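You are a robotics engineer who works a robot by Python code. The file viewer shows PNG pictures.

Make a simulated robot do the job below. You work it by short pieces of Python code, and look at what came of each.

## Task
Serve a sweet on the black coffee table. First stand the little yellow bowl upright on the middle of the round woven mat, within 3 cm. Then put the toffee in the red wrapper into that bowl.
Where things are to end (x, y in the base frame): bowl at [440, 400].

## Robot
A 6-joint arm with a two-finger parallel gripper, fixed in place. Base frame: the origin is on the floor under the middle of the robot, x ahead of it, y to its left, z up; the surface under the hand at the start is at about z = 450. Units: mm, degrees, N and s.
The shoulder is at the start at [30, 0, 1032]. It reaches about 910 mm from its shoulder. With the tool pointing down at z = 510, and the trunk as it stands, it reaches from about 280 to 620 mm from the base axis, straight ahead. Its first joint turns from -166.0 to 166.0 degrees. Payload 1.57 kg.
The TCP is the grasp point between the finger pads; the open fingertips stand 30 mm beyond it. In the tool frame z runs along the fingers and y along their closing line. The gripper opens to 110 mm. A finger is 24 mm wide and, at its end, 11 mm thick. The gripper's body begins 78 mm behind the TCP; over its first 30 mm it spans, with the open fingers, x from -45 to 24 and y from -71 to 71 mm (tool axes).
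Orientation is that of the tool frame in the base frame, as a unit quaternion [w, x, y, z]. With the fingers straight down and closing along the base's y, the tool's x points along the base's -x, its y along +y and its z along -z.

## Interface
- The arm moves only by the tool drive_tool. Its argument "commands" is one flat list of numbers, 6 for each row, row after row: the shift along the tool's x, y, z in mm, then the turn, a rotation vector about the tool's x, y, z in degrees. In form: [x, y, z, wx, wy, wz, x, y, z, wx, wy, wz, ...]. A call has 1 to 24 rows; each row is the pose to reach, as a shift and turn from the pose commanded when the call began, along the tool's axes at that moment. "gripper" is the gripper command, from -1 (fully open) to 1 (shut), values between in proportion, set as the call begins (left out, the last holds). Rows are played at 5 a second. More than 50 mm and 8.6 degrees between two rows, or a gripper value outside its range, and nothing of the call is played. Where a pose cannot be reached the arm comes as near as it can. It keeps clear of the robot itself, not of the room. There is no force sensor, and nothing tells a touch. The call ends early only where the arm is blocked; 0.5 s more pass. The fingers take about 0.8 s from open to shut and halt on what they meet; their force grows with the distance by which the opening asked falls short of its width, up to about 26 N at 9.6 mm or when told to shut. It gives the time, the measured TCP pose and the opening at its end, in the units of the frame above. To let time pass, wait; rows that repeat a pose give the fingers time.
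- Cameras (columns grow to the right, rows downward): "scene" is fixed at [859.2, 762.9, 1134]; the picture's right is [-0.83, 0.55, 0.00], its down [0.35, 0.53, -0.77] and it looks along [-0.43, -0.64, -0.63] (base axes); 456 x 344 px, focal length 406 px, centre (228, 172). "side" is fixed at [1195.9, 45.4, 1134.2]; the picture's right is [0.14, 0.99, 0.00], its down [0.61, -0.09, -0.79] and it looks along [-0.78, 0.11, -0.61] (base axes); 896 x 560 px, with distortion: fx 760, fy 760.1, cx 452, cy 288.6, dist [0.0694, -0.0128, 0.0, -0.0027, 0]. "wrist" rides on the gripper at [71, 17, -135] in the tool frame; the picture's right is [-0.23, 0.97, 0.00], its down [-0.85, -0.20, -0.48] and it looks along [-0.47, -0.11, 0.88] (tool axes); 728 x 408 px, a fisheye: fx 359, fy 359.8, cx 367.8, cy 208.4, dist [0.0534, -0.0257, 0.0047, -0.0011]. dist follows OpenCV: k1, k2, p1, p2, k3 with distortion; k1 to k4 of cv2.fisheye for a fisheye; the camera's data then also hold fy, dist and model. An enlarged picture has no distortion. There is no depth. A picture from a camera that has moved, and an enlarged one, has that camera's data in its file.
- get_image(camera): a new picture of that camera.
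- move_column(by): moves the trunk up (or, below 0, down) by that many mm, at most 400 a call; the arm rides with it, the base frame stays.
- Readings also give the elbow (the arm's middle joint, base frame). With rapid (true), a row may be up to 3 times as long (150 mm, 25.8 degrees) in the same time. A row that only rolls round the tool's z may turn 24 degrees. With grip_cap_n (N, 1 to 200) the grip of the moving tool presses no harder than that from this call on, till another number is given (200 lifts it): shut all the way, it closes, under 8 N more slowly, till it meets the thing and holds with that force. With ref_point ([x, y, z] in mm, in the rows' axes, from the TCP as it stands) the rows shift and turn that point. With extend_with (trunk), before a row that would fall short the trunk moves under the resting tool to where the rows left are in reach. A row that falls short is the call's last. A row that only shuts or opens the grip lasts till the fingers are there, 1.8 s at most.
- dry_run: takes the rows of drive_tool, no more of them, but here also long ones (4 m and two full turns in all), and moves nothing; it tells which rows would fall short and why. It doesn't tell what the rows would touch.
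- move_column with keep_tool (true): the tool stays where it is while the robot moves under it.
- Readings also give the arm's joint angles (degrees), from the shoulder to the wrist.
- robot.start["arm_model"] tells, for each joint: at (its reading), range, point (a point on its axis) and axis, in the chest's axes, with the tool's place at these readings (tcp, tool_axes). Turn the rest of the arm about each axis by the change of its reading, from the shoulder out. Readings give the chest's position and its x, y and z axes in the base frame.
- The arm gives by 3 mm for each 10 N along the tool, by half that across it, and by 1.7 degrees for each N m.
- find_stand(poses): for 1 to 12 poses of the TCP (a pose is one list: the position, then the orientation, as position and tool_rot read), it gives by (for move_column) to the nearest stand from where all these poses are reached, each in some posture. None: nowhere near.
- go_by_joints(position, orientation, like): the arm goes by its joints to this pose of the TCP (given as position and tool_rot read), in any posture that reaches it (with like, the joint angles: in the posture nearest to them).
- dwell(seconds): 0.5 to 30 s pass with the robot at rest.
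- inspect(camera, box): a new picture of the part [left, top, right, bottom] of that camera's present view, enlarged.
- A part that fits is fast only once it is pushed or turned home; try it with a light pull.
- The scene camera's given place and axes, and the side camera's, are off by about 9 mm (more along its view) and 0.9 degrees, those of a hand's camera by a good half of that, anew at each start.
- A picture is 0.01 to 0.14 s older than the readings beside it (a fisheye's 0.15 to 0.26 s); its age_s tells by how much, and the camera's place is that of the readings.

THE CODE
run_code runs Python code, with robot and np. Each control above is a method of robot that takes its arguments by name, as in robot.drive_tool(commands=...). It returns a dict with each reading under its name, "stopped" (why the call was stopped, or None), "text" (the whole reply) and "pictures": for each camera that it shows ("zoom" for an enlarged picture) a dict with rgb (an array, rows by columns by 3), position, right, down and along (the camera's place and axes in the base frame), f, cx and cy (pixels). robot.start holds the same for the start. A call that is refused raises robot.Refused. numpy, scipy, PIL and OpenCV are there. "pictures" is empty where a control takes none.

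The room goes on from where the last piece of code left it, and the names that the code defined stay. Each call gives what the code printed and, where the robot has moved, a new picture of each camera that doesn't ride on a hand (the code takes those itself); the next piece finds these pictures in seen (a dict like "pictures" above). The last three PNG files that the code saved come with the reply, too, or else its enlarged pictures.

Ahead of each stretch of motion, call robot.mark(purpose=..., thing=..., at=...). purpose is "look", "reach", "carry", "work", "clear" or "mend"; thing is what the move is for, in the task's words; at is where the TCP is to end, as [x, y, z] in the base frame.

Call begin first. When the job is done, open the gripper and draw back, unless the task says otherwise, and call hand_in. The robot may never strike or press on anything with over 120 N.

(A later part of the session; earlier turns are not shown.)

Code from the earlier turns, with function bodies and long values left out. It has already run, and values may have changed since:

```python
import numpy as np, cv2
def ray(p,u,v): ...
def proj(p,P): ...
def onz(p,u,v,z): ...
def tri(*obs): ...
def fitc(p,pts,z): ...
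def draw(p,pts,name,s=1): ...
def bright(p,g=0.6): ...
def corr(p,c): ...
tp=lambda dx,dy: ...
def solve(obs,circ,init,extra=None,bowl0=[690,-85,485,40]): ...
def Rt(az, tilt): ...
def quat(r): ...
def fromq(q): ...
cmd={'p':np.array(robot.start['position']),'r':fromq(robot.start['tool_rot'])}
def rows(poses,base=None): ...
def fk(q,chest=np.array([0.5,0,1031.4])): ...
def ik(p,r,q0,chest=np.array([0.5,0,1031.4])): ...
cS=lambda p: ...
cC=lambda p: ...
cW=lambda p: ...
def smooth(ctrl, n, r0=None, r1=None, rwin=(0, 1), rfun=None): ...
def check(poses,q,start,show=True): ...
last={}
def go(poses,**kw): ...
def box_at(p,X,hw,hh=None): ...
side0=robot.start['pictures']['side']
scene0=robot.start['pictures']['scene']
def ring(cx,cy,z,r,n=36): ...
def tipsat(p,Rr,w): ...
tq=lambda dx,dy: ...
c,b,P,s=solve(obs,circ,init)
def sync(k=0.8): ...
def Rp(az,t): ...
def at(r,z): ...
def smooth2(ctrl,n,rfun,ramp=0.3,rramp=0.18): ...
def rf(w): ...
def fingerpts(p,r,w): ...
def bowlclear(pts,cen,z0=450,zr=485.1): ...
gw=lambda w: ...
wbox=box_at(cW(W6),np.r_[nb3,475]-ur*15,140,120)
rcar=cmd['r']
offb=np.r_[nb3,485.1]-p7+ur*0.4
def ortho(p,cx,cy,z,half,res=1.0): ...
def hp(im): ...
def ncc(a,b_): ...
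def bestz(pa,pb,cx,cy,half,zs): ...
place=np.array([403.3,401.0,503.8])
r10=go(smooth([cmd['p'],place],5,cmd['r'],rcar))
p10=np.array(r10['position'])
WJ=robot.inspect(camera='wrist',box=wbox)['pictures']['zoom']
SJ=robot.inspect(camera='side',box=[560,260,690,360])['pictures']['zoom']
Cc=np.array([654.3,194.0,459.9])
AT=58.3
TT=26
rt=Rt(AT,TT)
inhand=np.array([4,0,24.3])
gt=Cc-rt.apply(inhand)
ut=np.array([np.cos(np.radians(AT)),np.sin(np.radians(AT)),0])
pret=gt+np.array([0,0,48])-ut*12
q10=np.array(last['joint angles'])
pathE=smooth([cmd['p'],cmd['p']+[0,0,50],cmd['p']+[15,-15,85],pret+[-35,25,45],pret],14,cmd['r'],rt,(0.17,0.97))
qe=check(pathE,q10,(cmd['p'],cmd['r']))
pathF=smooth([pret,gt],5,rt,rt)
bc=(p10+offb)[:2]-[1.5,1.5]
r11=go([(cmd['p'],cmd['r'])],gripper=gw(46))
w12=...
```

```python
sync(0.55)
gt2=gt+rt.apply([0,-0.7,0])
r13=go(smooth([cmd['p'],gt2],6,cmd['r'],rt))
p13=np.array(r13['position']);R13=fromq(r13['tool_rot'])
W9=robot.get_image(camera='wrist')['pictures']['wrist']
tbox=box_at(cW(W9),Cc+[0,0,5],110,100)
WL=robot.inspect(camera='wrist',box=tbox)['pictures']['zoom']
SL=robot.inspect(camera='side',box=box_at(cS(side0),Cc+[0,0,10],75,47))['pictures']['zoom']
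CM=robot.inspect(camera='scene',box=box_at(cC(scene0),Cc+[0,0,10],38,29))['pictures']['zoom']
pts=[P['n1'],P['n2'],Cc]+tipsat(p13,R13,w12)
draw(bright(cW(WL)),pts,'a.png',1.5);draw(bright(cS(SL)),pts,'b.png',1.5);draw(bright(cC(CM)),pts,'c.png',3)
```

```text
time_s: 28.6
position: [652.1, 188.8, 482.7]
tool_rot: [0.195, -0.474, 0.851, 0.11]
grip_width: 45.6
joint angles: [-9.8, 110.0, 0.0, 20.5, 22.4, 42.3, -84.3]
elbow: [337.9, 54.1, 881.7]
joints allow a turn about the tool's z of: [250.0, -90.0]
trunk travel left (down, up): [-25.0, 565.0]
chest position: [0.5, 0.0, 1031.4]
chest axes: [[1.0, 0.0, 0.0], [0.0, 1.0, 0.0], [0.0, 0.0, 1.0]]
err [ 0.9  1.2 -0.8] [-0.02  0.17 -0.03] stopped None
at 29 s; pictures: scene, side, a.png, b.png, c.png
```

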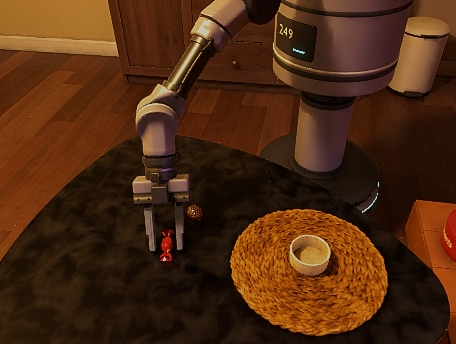

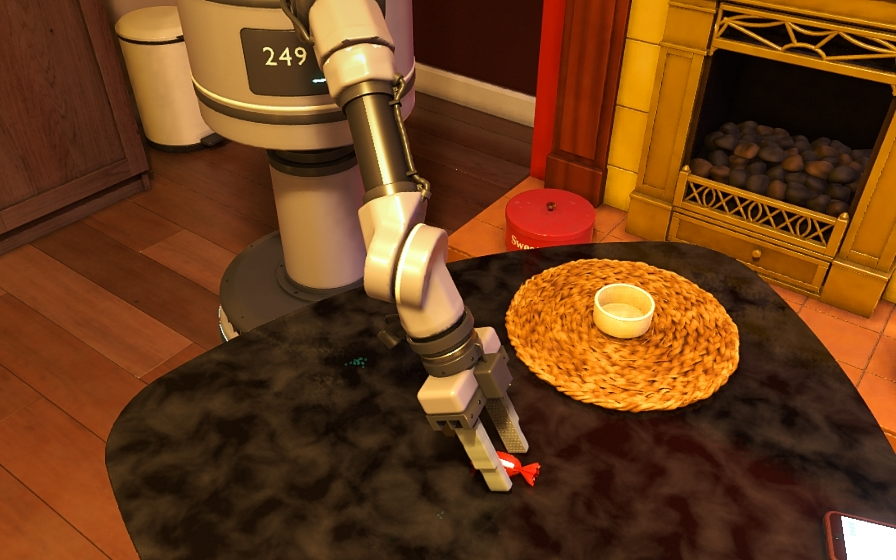

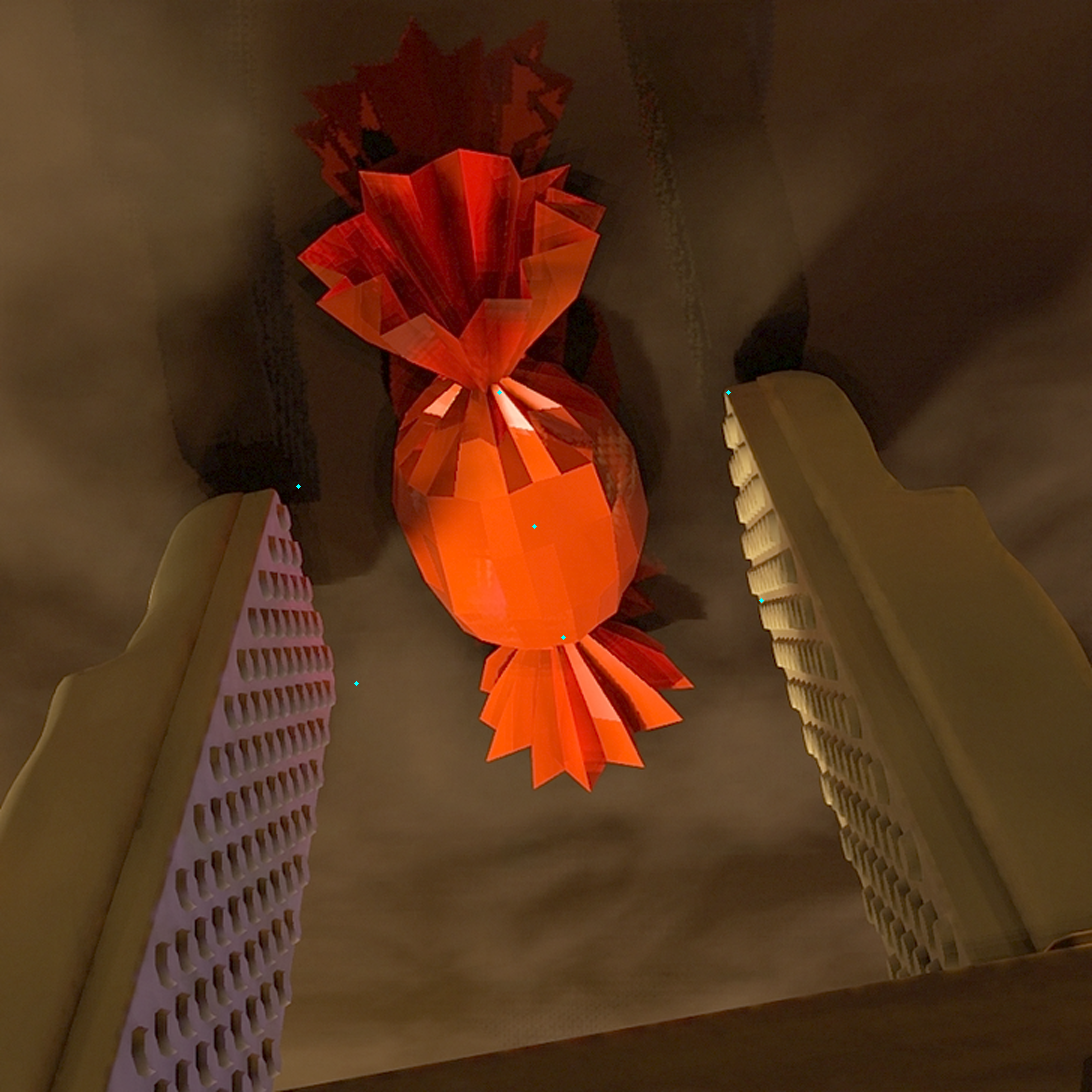

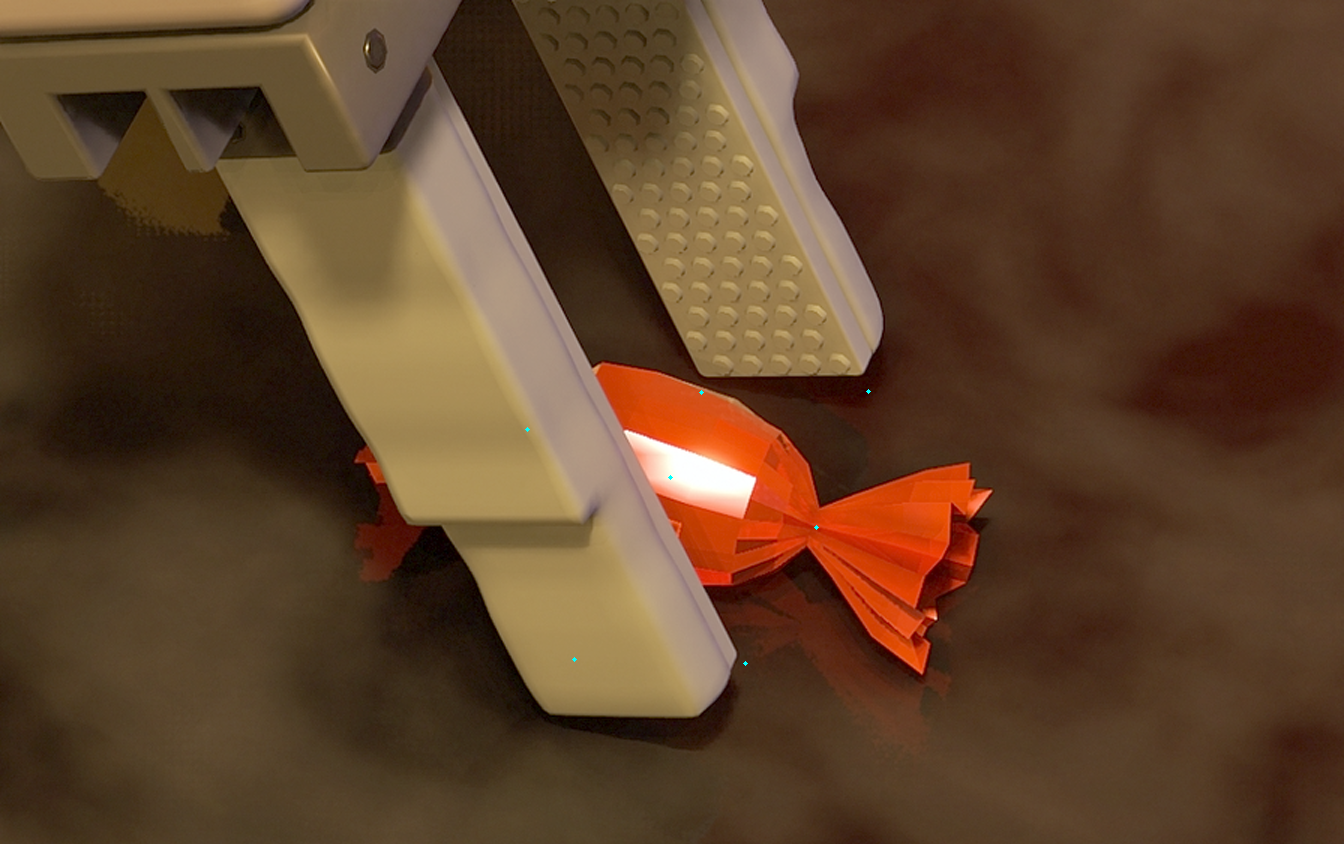

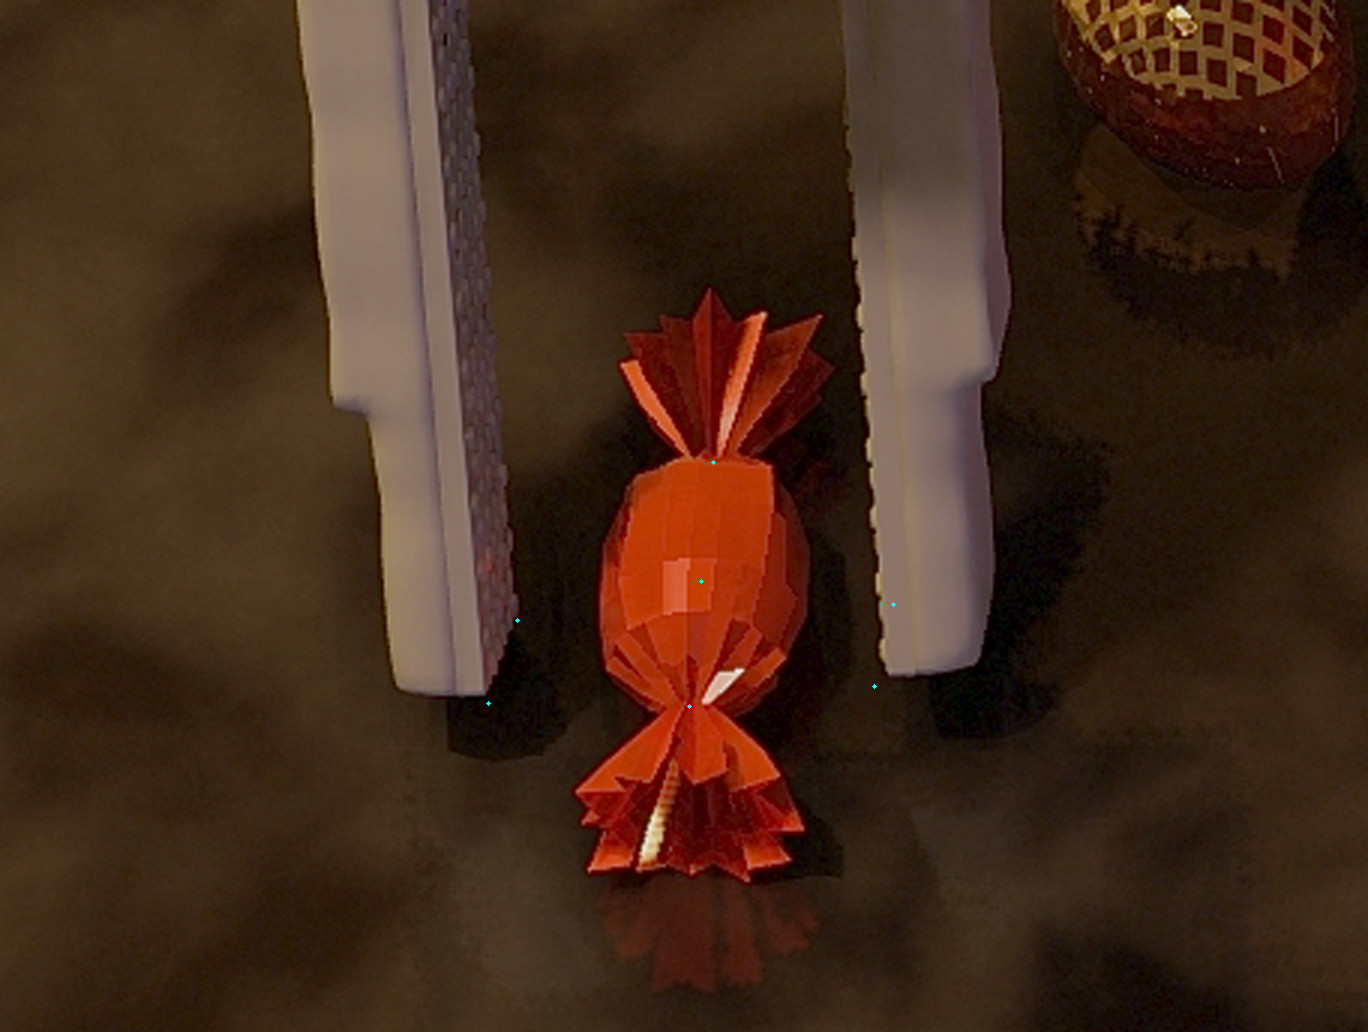

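```python
r14=go([(cmd['p'],cmd['r'])],gripper=1,grip_cap_n=7)
WM=robot.inspect(camera='wrist',box=tbox)['pictures']['zoom']
SM=robot.inspect(camera='side',box=box_at(cS(side0),Cc+[0,0,10],75,47))['pictures']['zoom']
CN=robot.inspect(camera='scene',box=box_at(cC(scene0),Cc+[0,0,10],38,29))['pictures']['zoom']
pts=[P['n1'],P['n2'],Cc]
draw(bright(cW(WM)),pts,'a.png',1);draw(bright(cS(SM)),pts,'b.png',1);draw(bright(cC(CN)),pts,'c.png',2)
```

```text
time_s: 30.5
position: [653.5, 187.6, 484.0]
tool_rot: [0.195, -0.475, 0.851, 0.11]
grip_width: 24.1
joint angles: [-9.8, 110.7, 0.0, 19.0, 21.6, 43.1, -83.9]
elbow: [332.9, 50.8, 879.0]
joints allow a turn about the tool's z of: [250.0, -90.0]
trunk travel left (down, up): [-25.0, 565.0]
chest position: [0.5, 0.0, 1031.4]
chest axes: [[1.0, 0.0, 0.0], [0.0, 1.0, 0.0], [0.0, 0.0, 1.0]]
err [ 2.3 -0.   0.5] [-0.05  0.16  0.06] stopped None
at 31 s; pictures: scene, side, a.png, b.png, c.png
```

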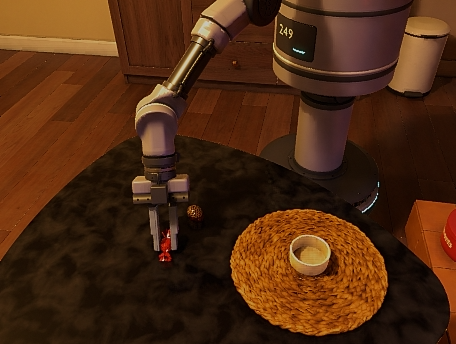

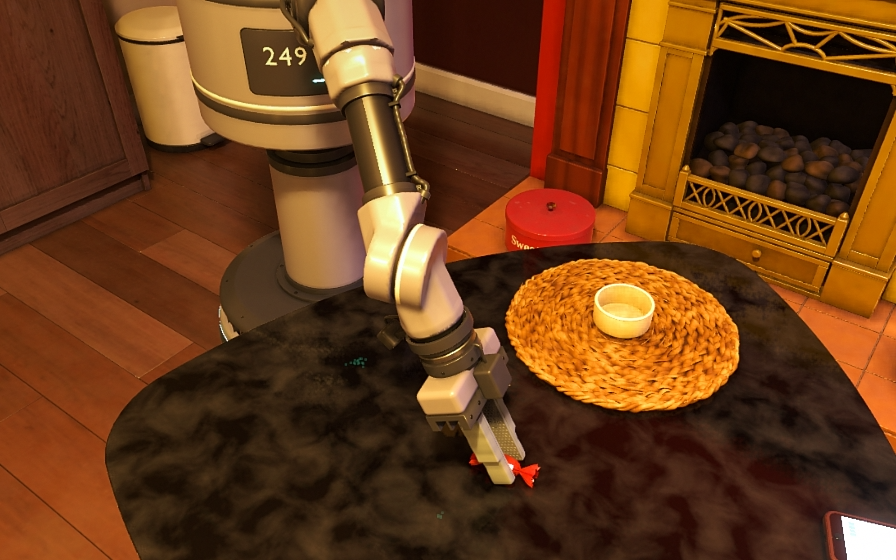

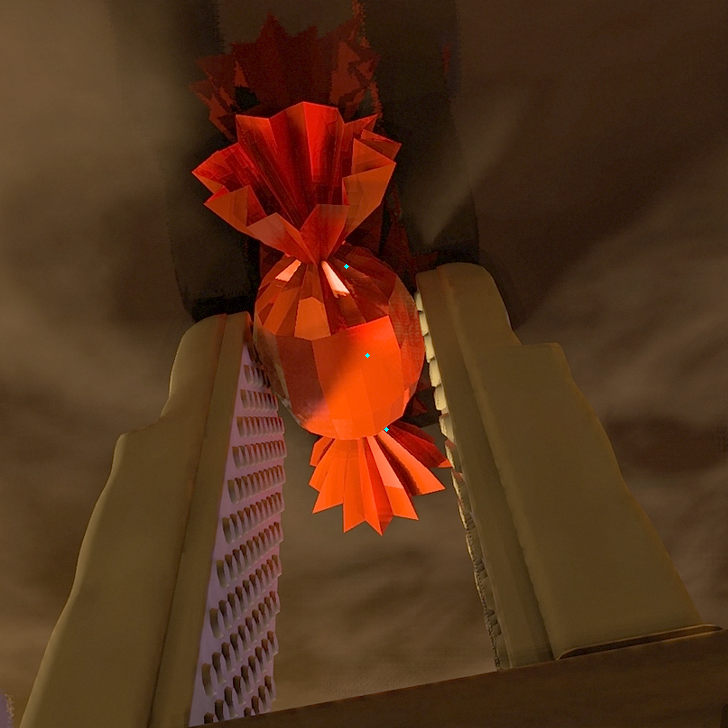

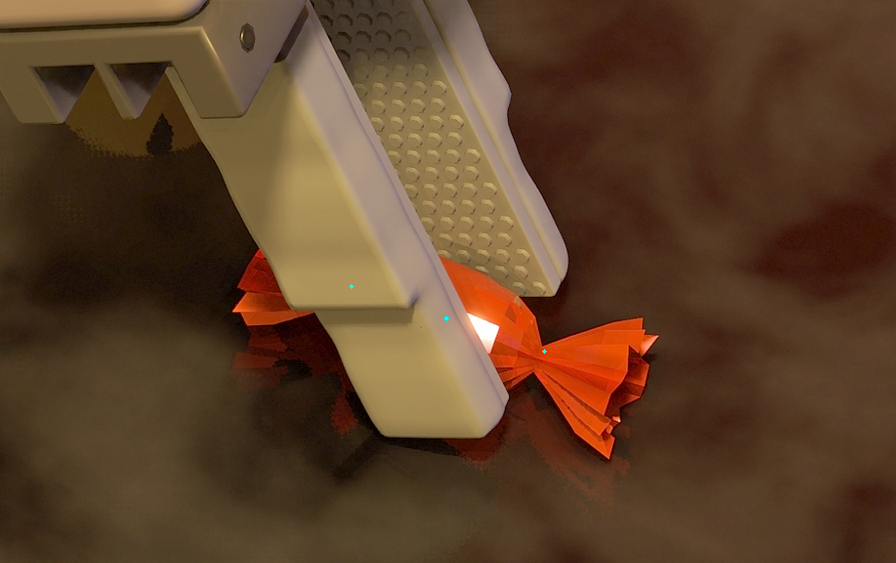

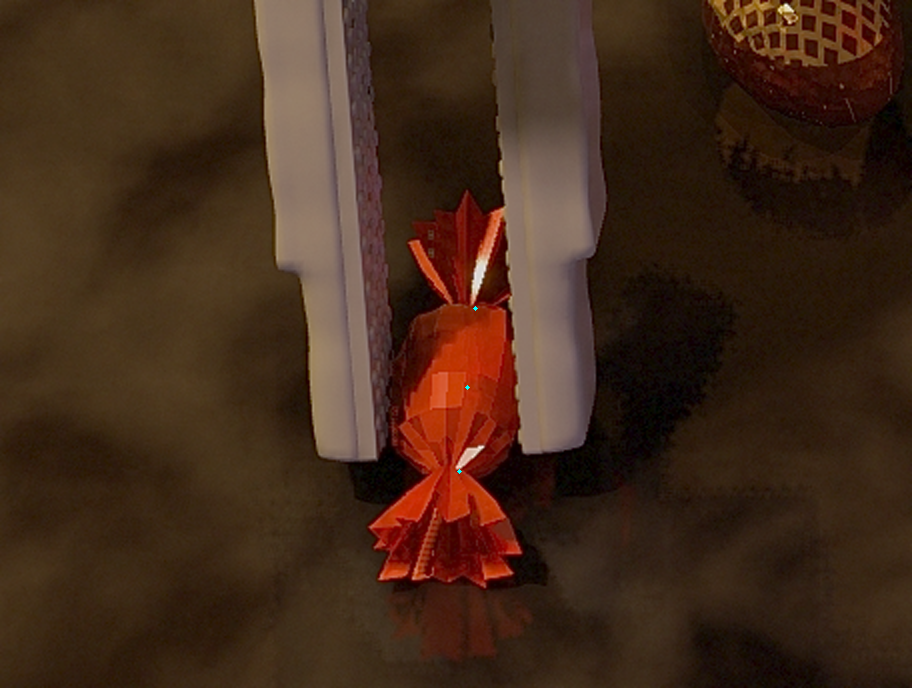

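```python
SN=robot.inspect(camera='side',box=[560,260,690,360])['pictures']['zoom']
CO=robot.inspect(camera='scene',box=[272,225,348,283])['pictures']['zoom']
bm=np.array([438.8,399.0])
draw(cS(SN),ring(*bm,495.3,39.3),'b.png',1.5);draw(bright(cC(CO)),ring(*bm,495.3,39.3),'c.png',3)
sync(0.5)
ih=cmd['r'].inv().apply(Cc+rt.apply([0,-1,0])-cmd['p']);print('in hand',ih.round(1))
rdrop=Rt(AT,-1)
drop=np.r_[bm,492]-ut*5-rdrop.apply(ih);print(drop.round(1))
abv=drop+[0,0,42]
pathG=smooth([cmd['p'],cmd['p']+[-4,-3,55],cmd['p']+[-30,25,95],abv+[35,-35,45],abv],14,cmd['r'],rdrop,(0.12,0.95))
qg_=check(pathG,np.array(last['joint angles']),(cmd['p'],cmd['r']))
check(smooth([abv,drop],5,rdrop,rdrop),qg_,(abv,rdrop))
print(robot.dry_run(commands=rows(pathG+[(drop,rdrop)]))['text'])
```

```text
in hand [ 4.6  0.7 24.3]
[439.4 398.7 516.2]
[652. 187. 488.] [-10. 107.   0.  26.  25.  40. -86.] 0.0
[650. 187. 503.] [-10. 101.   0.  36.  30.  36. -90.] 0.0
[645. 191. 528.] [-10.  94.   0.  47.  35.  33. -93.] 0.0
[629. 205. 553.] [-13.  88.   0.  55.  32.  30. -87.] 0.0
[608. 227. 568.] [-16.  83.   0.  62.  27.  28. -79.] 0.0
[585. 251. 577.] [-20.  80.   0.  66.  20.  27. -69.] 0.0
[561. 275. 584.] [-24.  79.   0.  68.  12.  27. -58.] 0.0
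[537. 299. 588.] [-28.  78.   0.  69.   5.  29. -48.] 0.0
[513. 324. 589.] [-33.  77.   0.  68.  -1.  33. -40.] 0.0
[489. 349. 587.] [-37.  78.   0.  66.  -6.  37. -34.] 0.0
[467. 371. 580.] [-40.  81.   0.  62. -10.  42. -30.] 0.0
[450. 388. 569.] [-43.  84.   0.  57. -13.  47. -27.] 0.0
[442. 397. 561.] [-44.  85.   0.  55. -13.  47. -26.] 0.0
[439. 399. 558.] [-44.  86.   0.  55. -13.  47. -26.] 0.0
max step [34.5  3.1] max dq [ 4.  7.  0. 11.  8.  5. 11.] min|q6| 27.0 end [-44.  86.   0.  55. -13.  47. -26.]
[439. 399. 554.] [-44.  86.   0.  54. -13.  47. -26.] 0.0
[439. 399. 543.] [-44.  88.   0.  52. -13.  47. -26.] 0.0
[439. 399. 532.] [-44.  90.   0.  50. -13.  48. -26.] 0.0
[439. 399. 521.] [-44.  92.   0.  47. -13.  48. -26.] 0.0
[439. 399. 516.] [-44.  93.   0.  46. -13.  49. -26.] 0.0
max step [11.2  0. ] max dq [0. 2. 0. 3. 0. 1. 0.] min|q6| 47.0 end [-44.  93.   0.  46. -13.  49. -26.]
every row is in reach
at 31 s; pictures: scene, side, b.png, c.png
```

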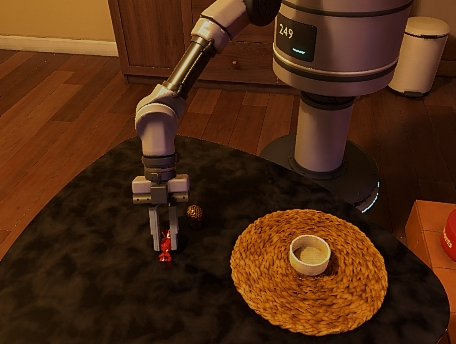

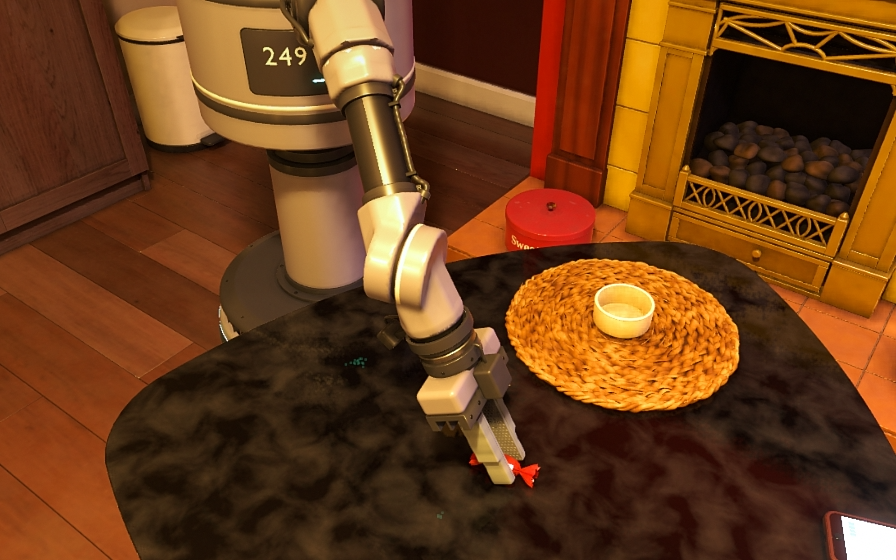

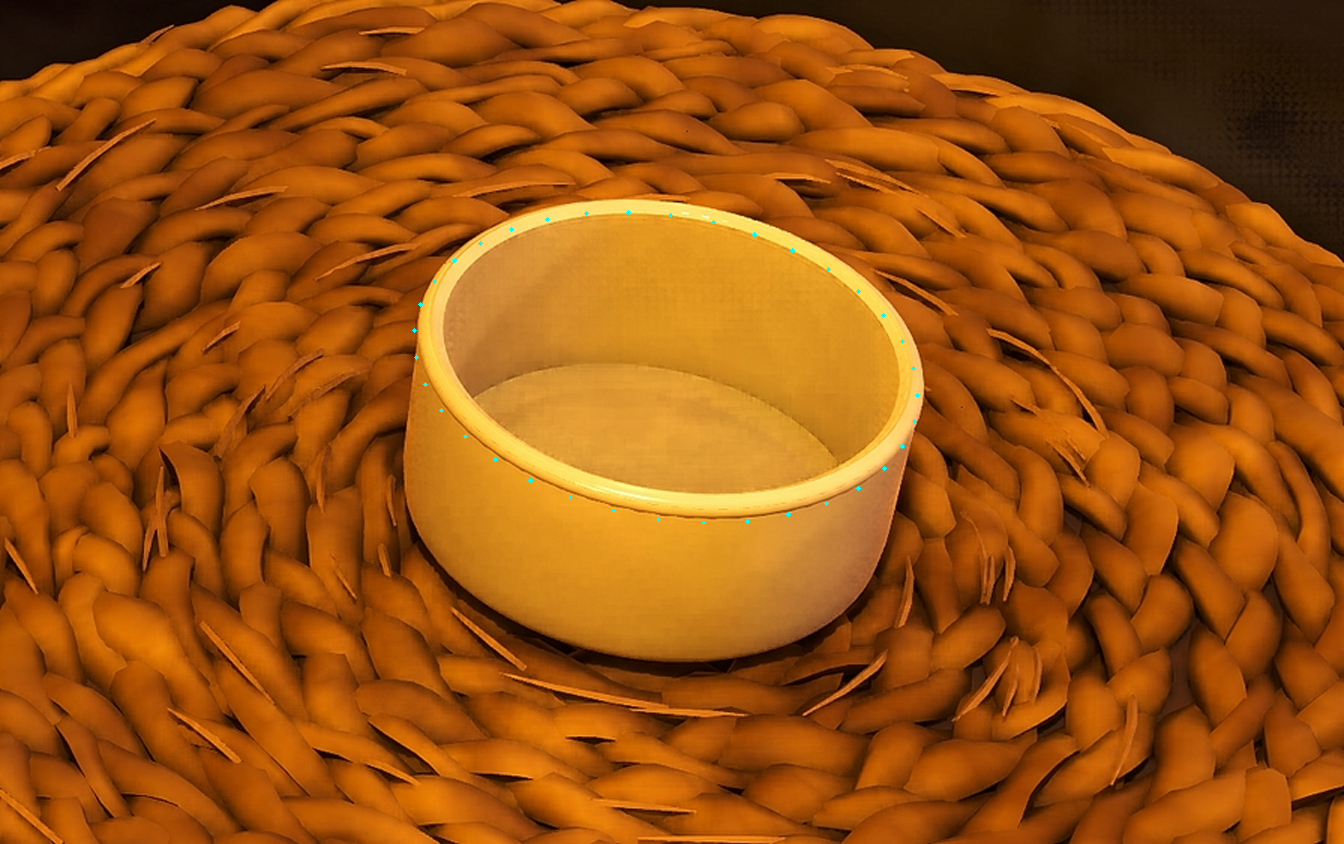

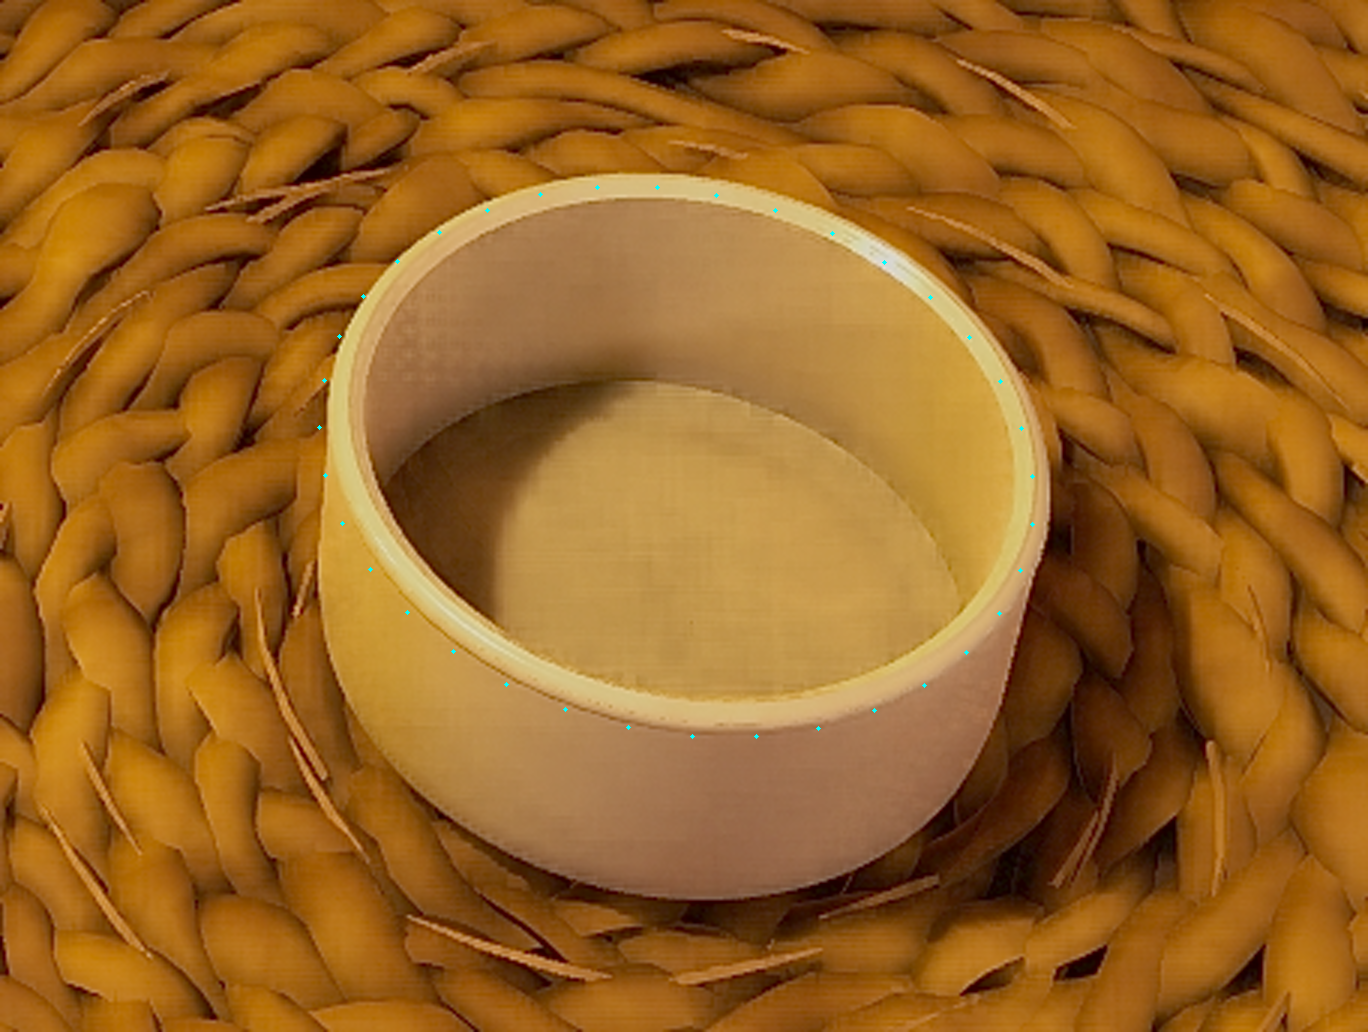

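```python
robot.mark(purpose='carry',thing='toffee in the red wrapper',at=[float(v) for v in drop.round()])
r15=go(pathG)
p15=np.array(r15['position']);R15=fromq(r15['tool_rot'])
W10=robot.get_image(camera='wrist')['pictures']['wrist']
WN=robot.inspect(camera='wrist',box=tbox)['pictures']['zoom']
WO=robot.inspect(camera='wrist',box=box_at(cW(W10),np.r_[bm,505],140,130))['pictures']['zoom']
SO=robot.inspect(camera='side',box=[550,245,700,345])['pictures']['zoom']
CP=robot.inspect(camera='scene',box=[265,205,365,280])['pictures']['zoom']
bm=np.array([437.8,399.3])
tof=[p15+R15.apply(ih+rt.inv().apply(ut*k)) for k in (-36.5,-19,0,19,36.5)]
pts=ring(*bm,495.8,39.3)+tof+tipsat(p15,R15,12.5)
draw(bright(cW(WO)),pts,'a.png',1.5);draw(cS(SO),pts,'b.png',1.5);draw(bright(cC(CP)),pts,'c.png',3)
```

```text
time_s: 33.7
position: [438.8, 399.0, 558.8]
tool_rot: [-0.007, -0.487, 0.873, -0.005]
grip_width: 24.1
joint angles: [-44.5, 85.6, 0.0, 54.6, -13.1, 47.3, -25.7]
elbow: [277.3, 241.9, 1022.3]
joints allow a turn about the tool's z of: [190.0, -140.0]
trunk travel left (down, up): [-25.0, 565.0]
chest position: [0.5, 0.0, 1031.4]
chest axes: [[1.0, 0.0, 0.0], [0.0, 1.0, 0.0], [0.0, 0.0, 1.0]]
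err [-0.6  0.3  0.6] [-0.04 -0.1   0.01] stopped None
at 34 s; pictures: scene, side, a.png, b.png, c.png
```

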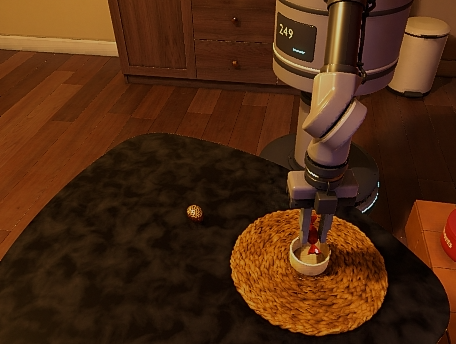

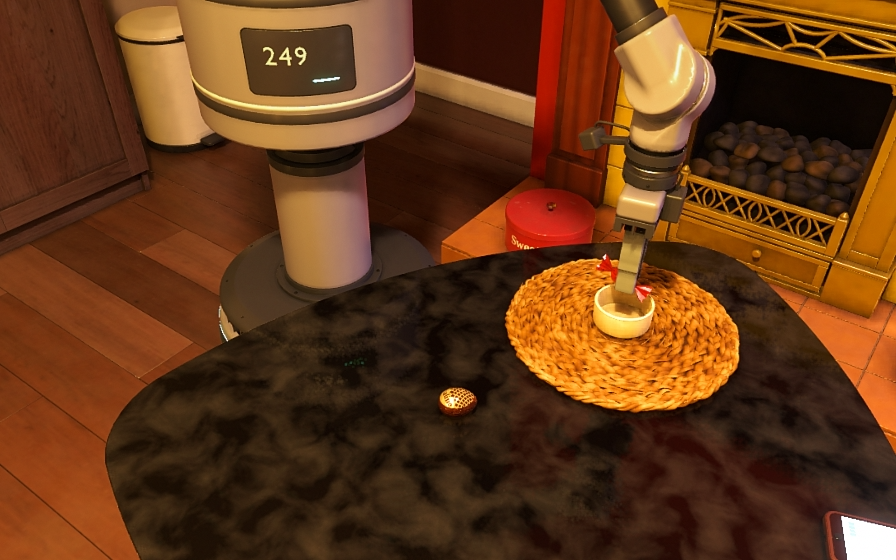

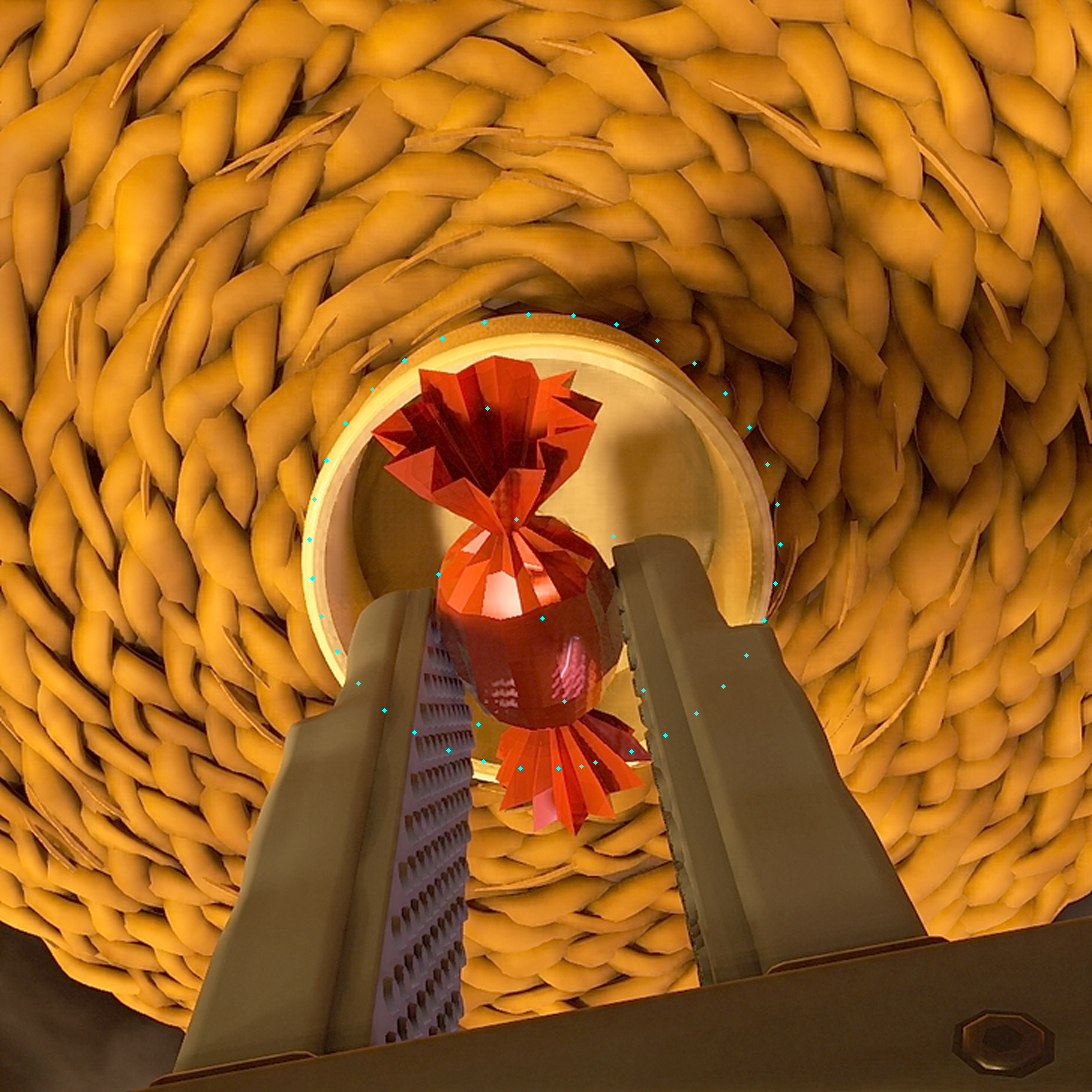

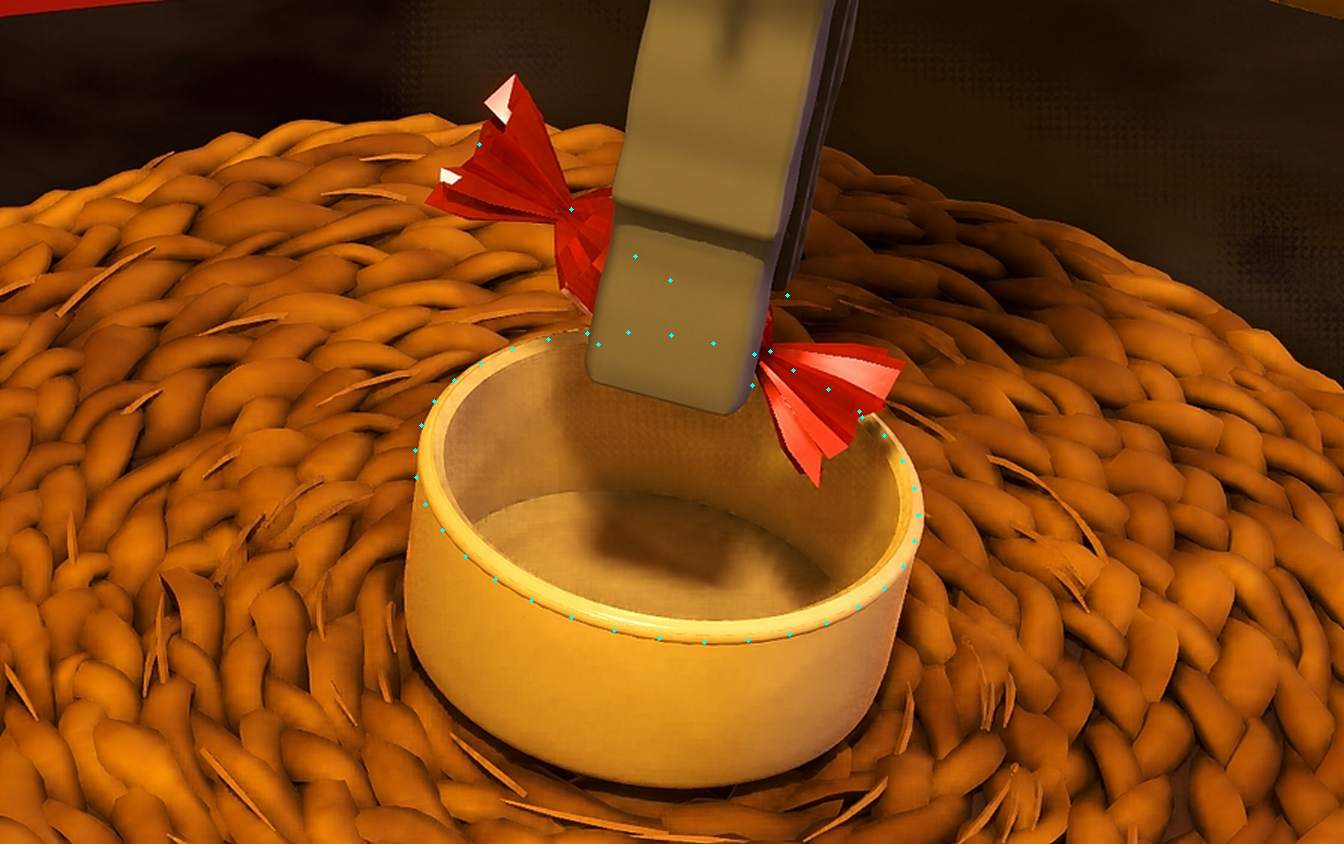

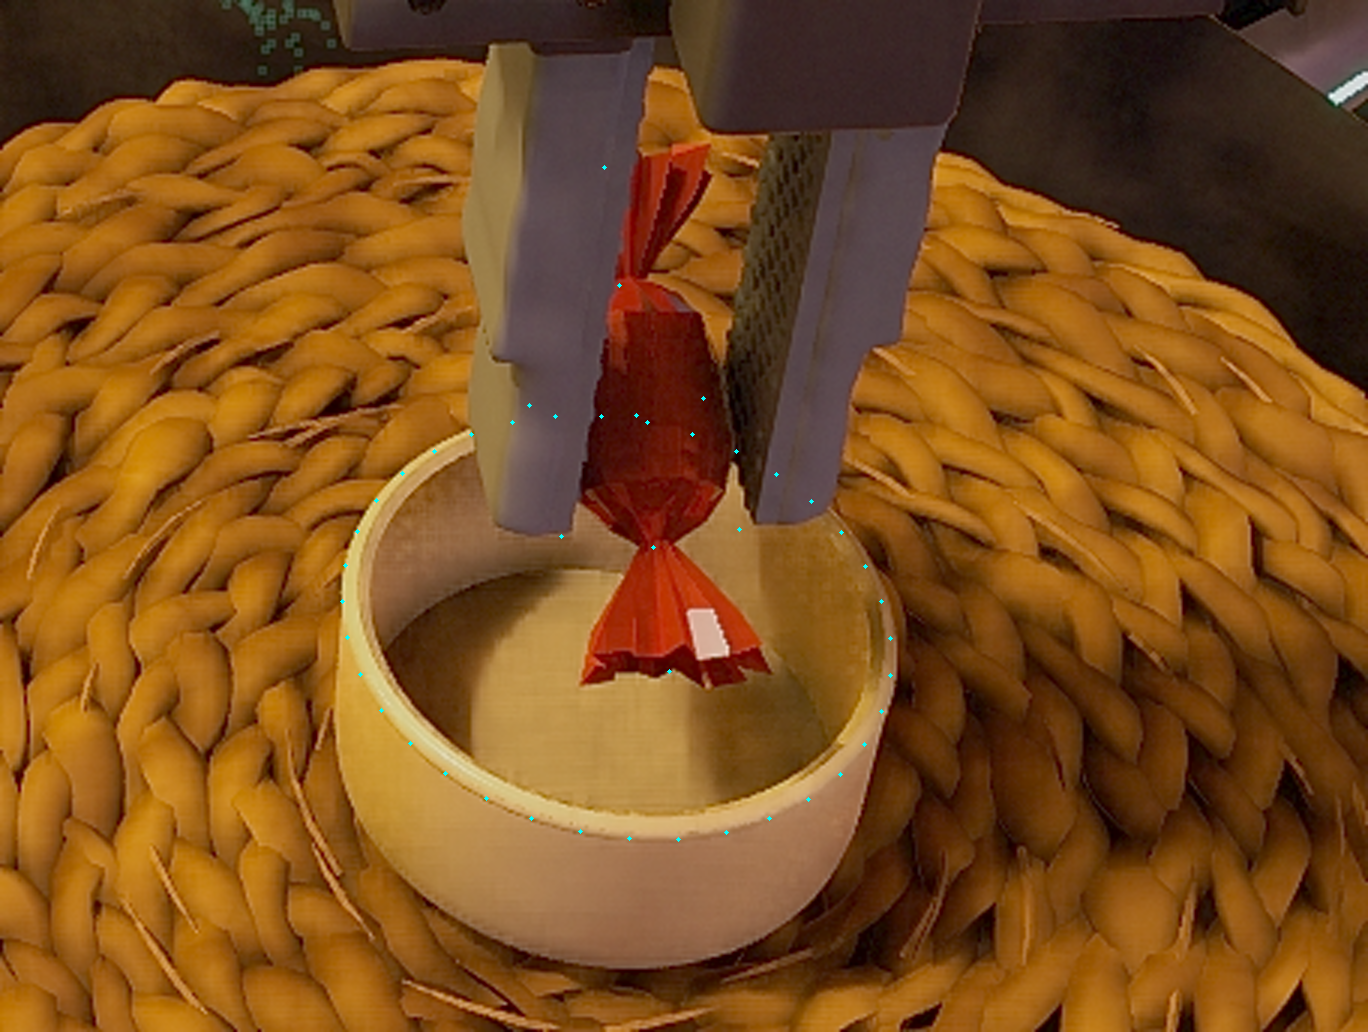

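```python
vt=np.array([-ut[1],ut[0],0])
for n,a,b_ in [('tipL',(819,487),(581,685)),('tipR',(904,360),(771,670)),('neck',(765,352),(658,543)),('upneck',(565,213),(630,280))]:
    X,e=tri((cS(SO),a[0]/1.5,a[1]/1.5),(cC(CP),b_[0]/3,b_[1]/3));d=X-np.r_[bm,0]
    print(n,X,e,'along',round(d@ut,1),'side',round(d@vt,1),'r',np.linalg.norm(d[:2]).round(1))
rimWO=[(u/1.5,v/1.5) for u,v in [(302,550),(318,470),(360,405),(440,352),(530,334),(620,345),(700,395),(755,470),(774,550),(312,630)]]
for z in (492,495.8): print(z,fitc(cW(WO),rimWO,z))
```

```text
tipL [460.3 414.  511.3] [0.2, 0.2] along 24.3 side -11.4 r 26.9
tipR [443.3 432.3 521.2] [0.2, 0.2] along 31.0 side 12.7 r 33.5
neck [443.2 409.1 525.2] [0.3, 0.3] along 11.2 side 0.6 r 11.2
upneck [424.5 380.4 541.7] [0.7, 0.7] along -23.1 side 1.4 r 23.1
492 (array([441.7, 401.6,  40.5]), np.float64(0.4))
495.8 (array([440.9, 400.6,  39.8]), np.float64(0.4))
at 34 s; pictures: none, as the robot has not moved
```

```python
drop=cmd['p']-ut*2.5-vt*0.6+[0,0,-41.5]
robot.mark(purpose='carry',thing='toffee in the red wrapper',at=[float(v) for v in drop.round()])
r16=go(smooth([cmd['p'],cmd['p']-ut*2.5-vt*0.6+[0,0,-14],drop],6,cmd['r'],rdrop))
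W11=robot.get_image(camera='wrist')['pictures']['wrist']
WP=robot.inspect(camera='wrist',box=box_at(cW(W11),np.r_[bm,490],140,130))['pictures']['zoom']
SP=robot.inspect(camera='side',box=[550,245,700,345])['pictures']['zoom']
CQ=robot.inspect(camera='scene',box=[265,205,365,280])['pictures']['zoom']
pts=ring(*bm,495.8,39.3)
draw(bright(cW(WP)),pts,'a.png',1.2);draw(cS(SP),pts,'b.png',1.2);draw(bright(cC(CQ)),pts,'c.png',2.4)
```

```text
time_s: 35.2
position: [439.2, 397.5, 516.1]
tool_rot: [-0.007, -0.487, 0.873, -0.005]
grip_width: 24.1
joint angles: [-44.4, 93.0, 0.0, 46.6, -13.2, 48.0, -26.1]
elbow: [275.6, 237.9, 976.7]
joints allow a turn about the tool's z of: [200.0, -140.0]
trunk travel left (down, up): [-25.0, 565.0]
chest position: [0.5, 0.0, 1031.4]
chest axes: [[1.0, 0.0, 0.0], [0.0, 1.0, 0.0], [0.0, 0.0, 1.0]]
err [ 0.6  1.3 -0.6] [-0.04 -0.1   0.01] stopped None
at 35 s; pictures: scene, side, a.png, b.png, c.png
```

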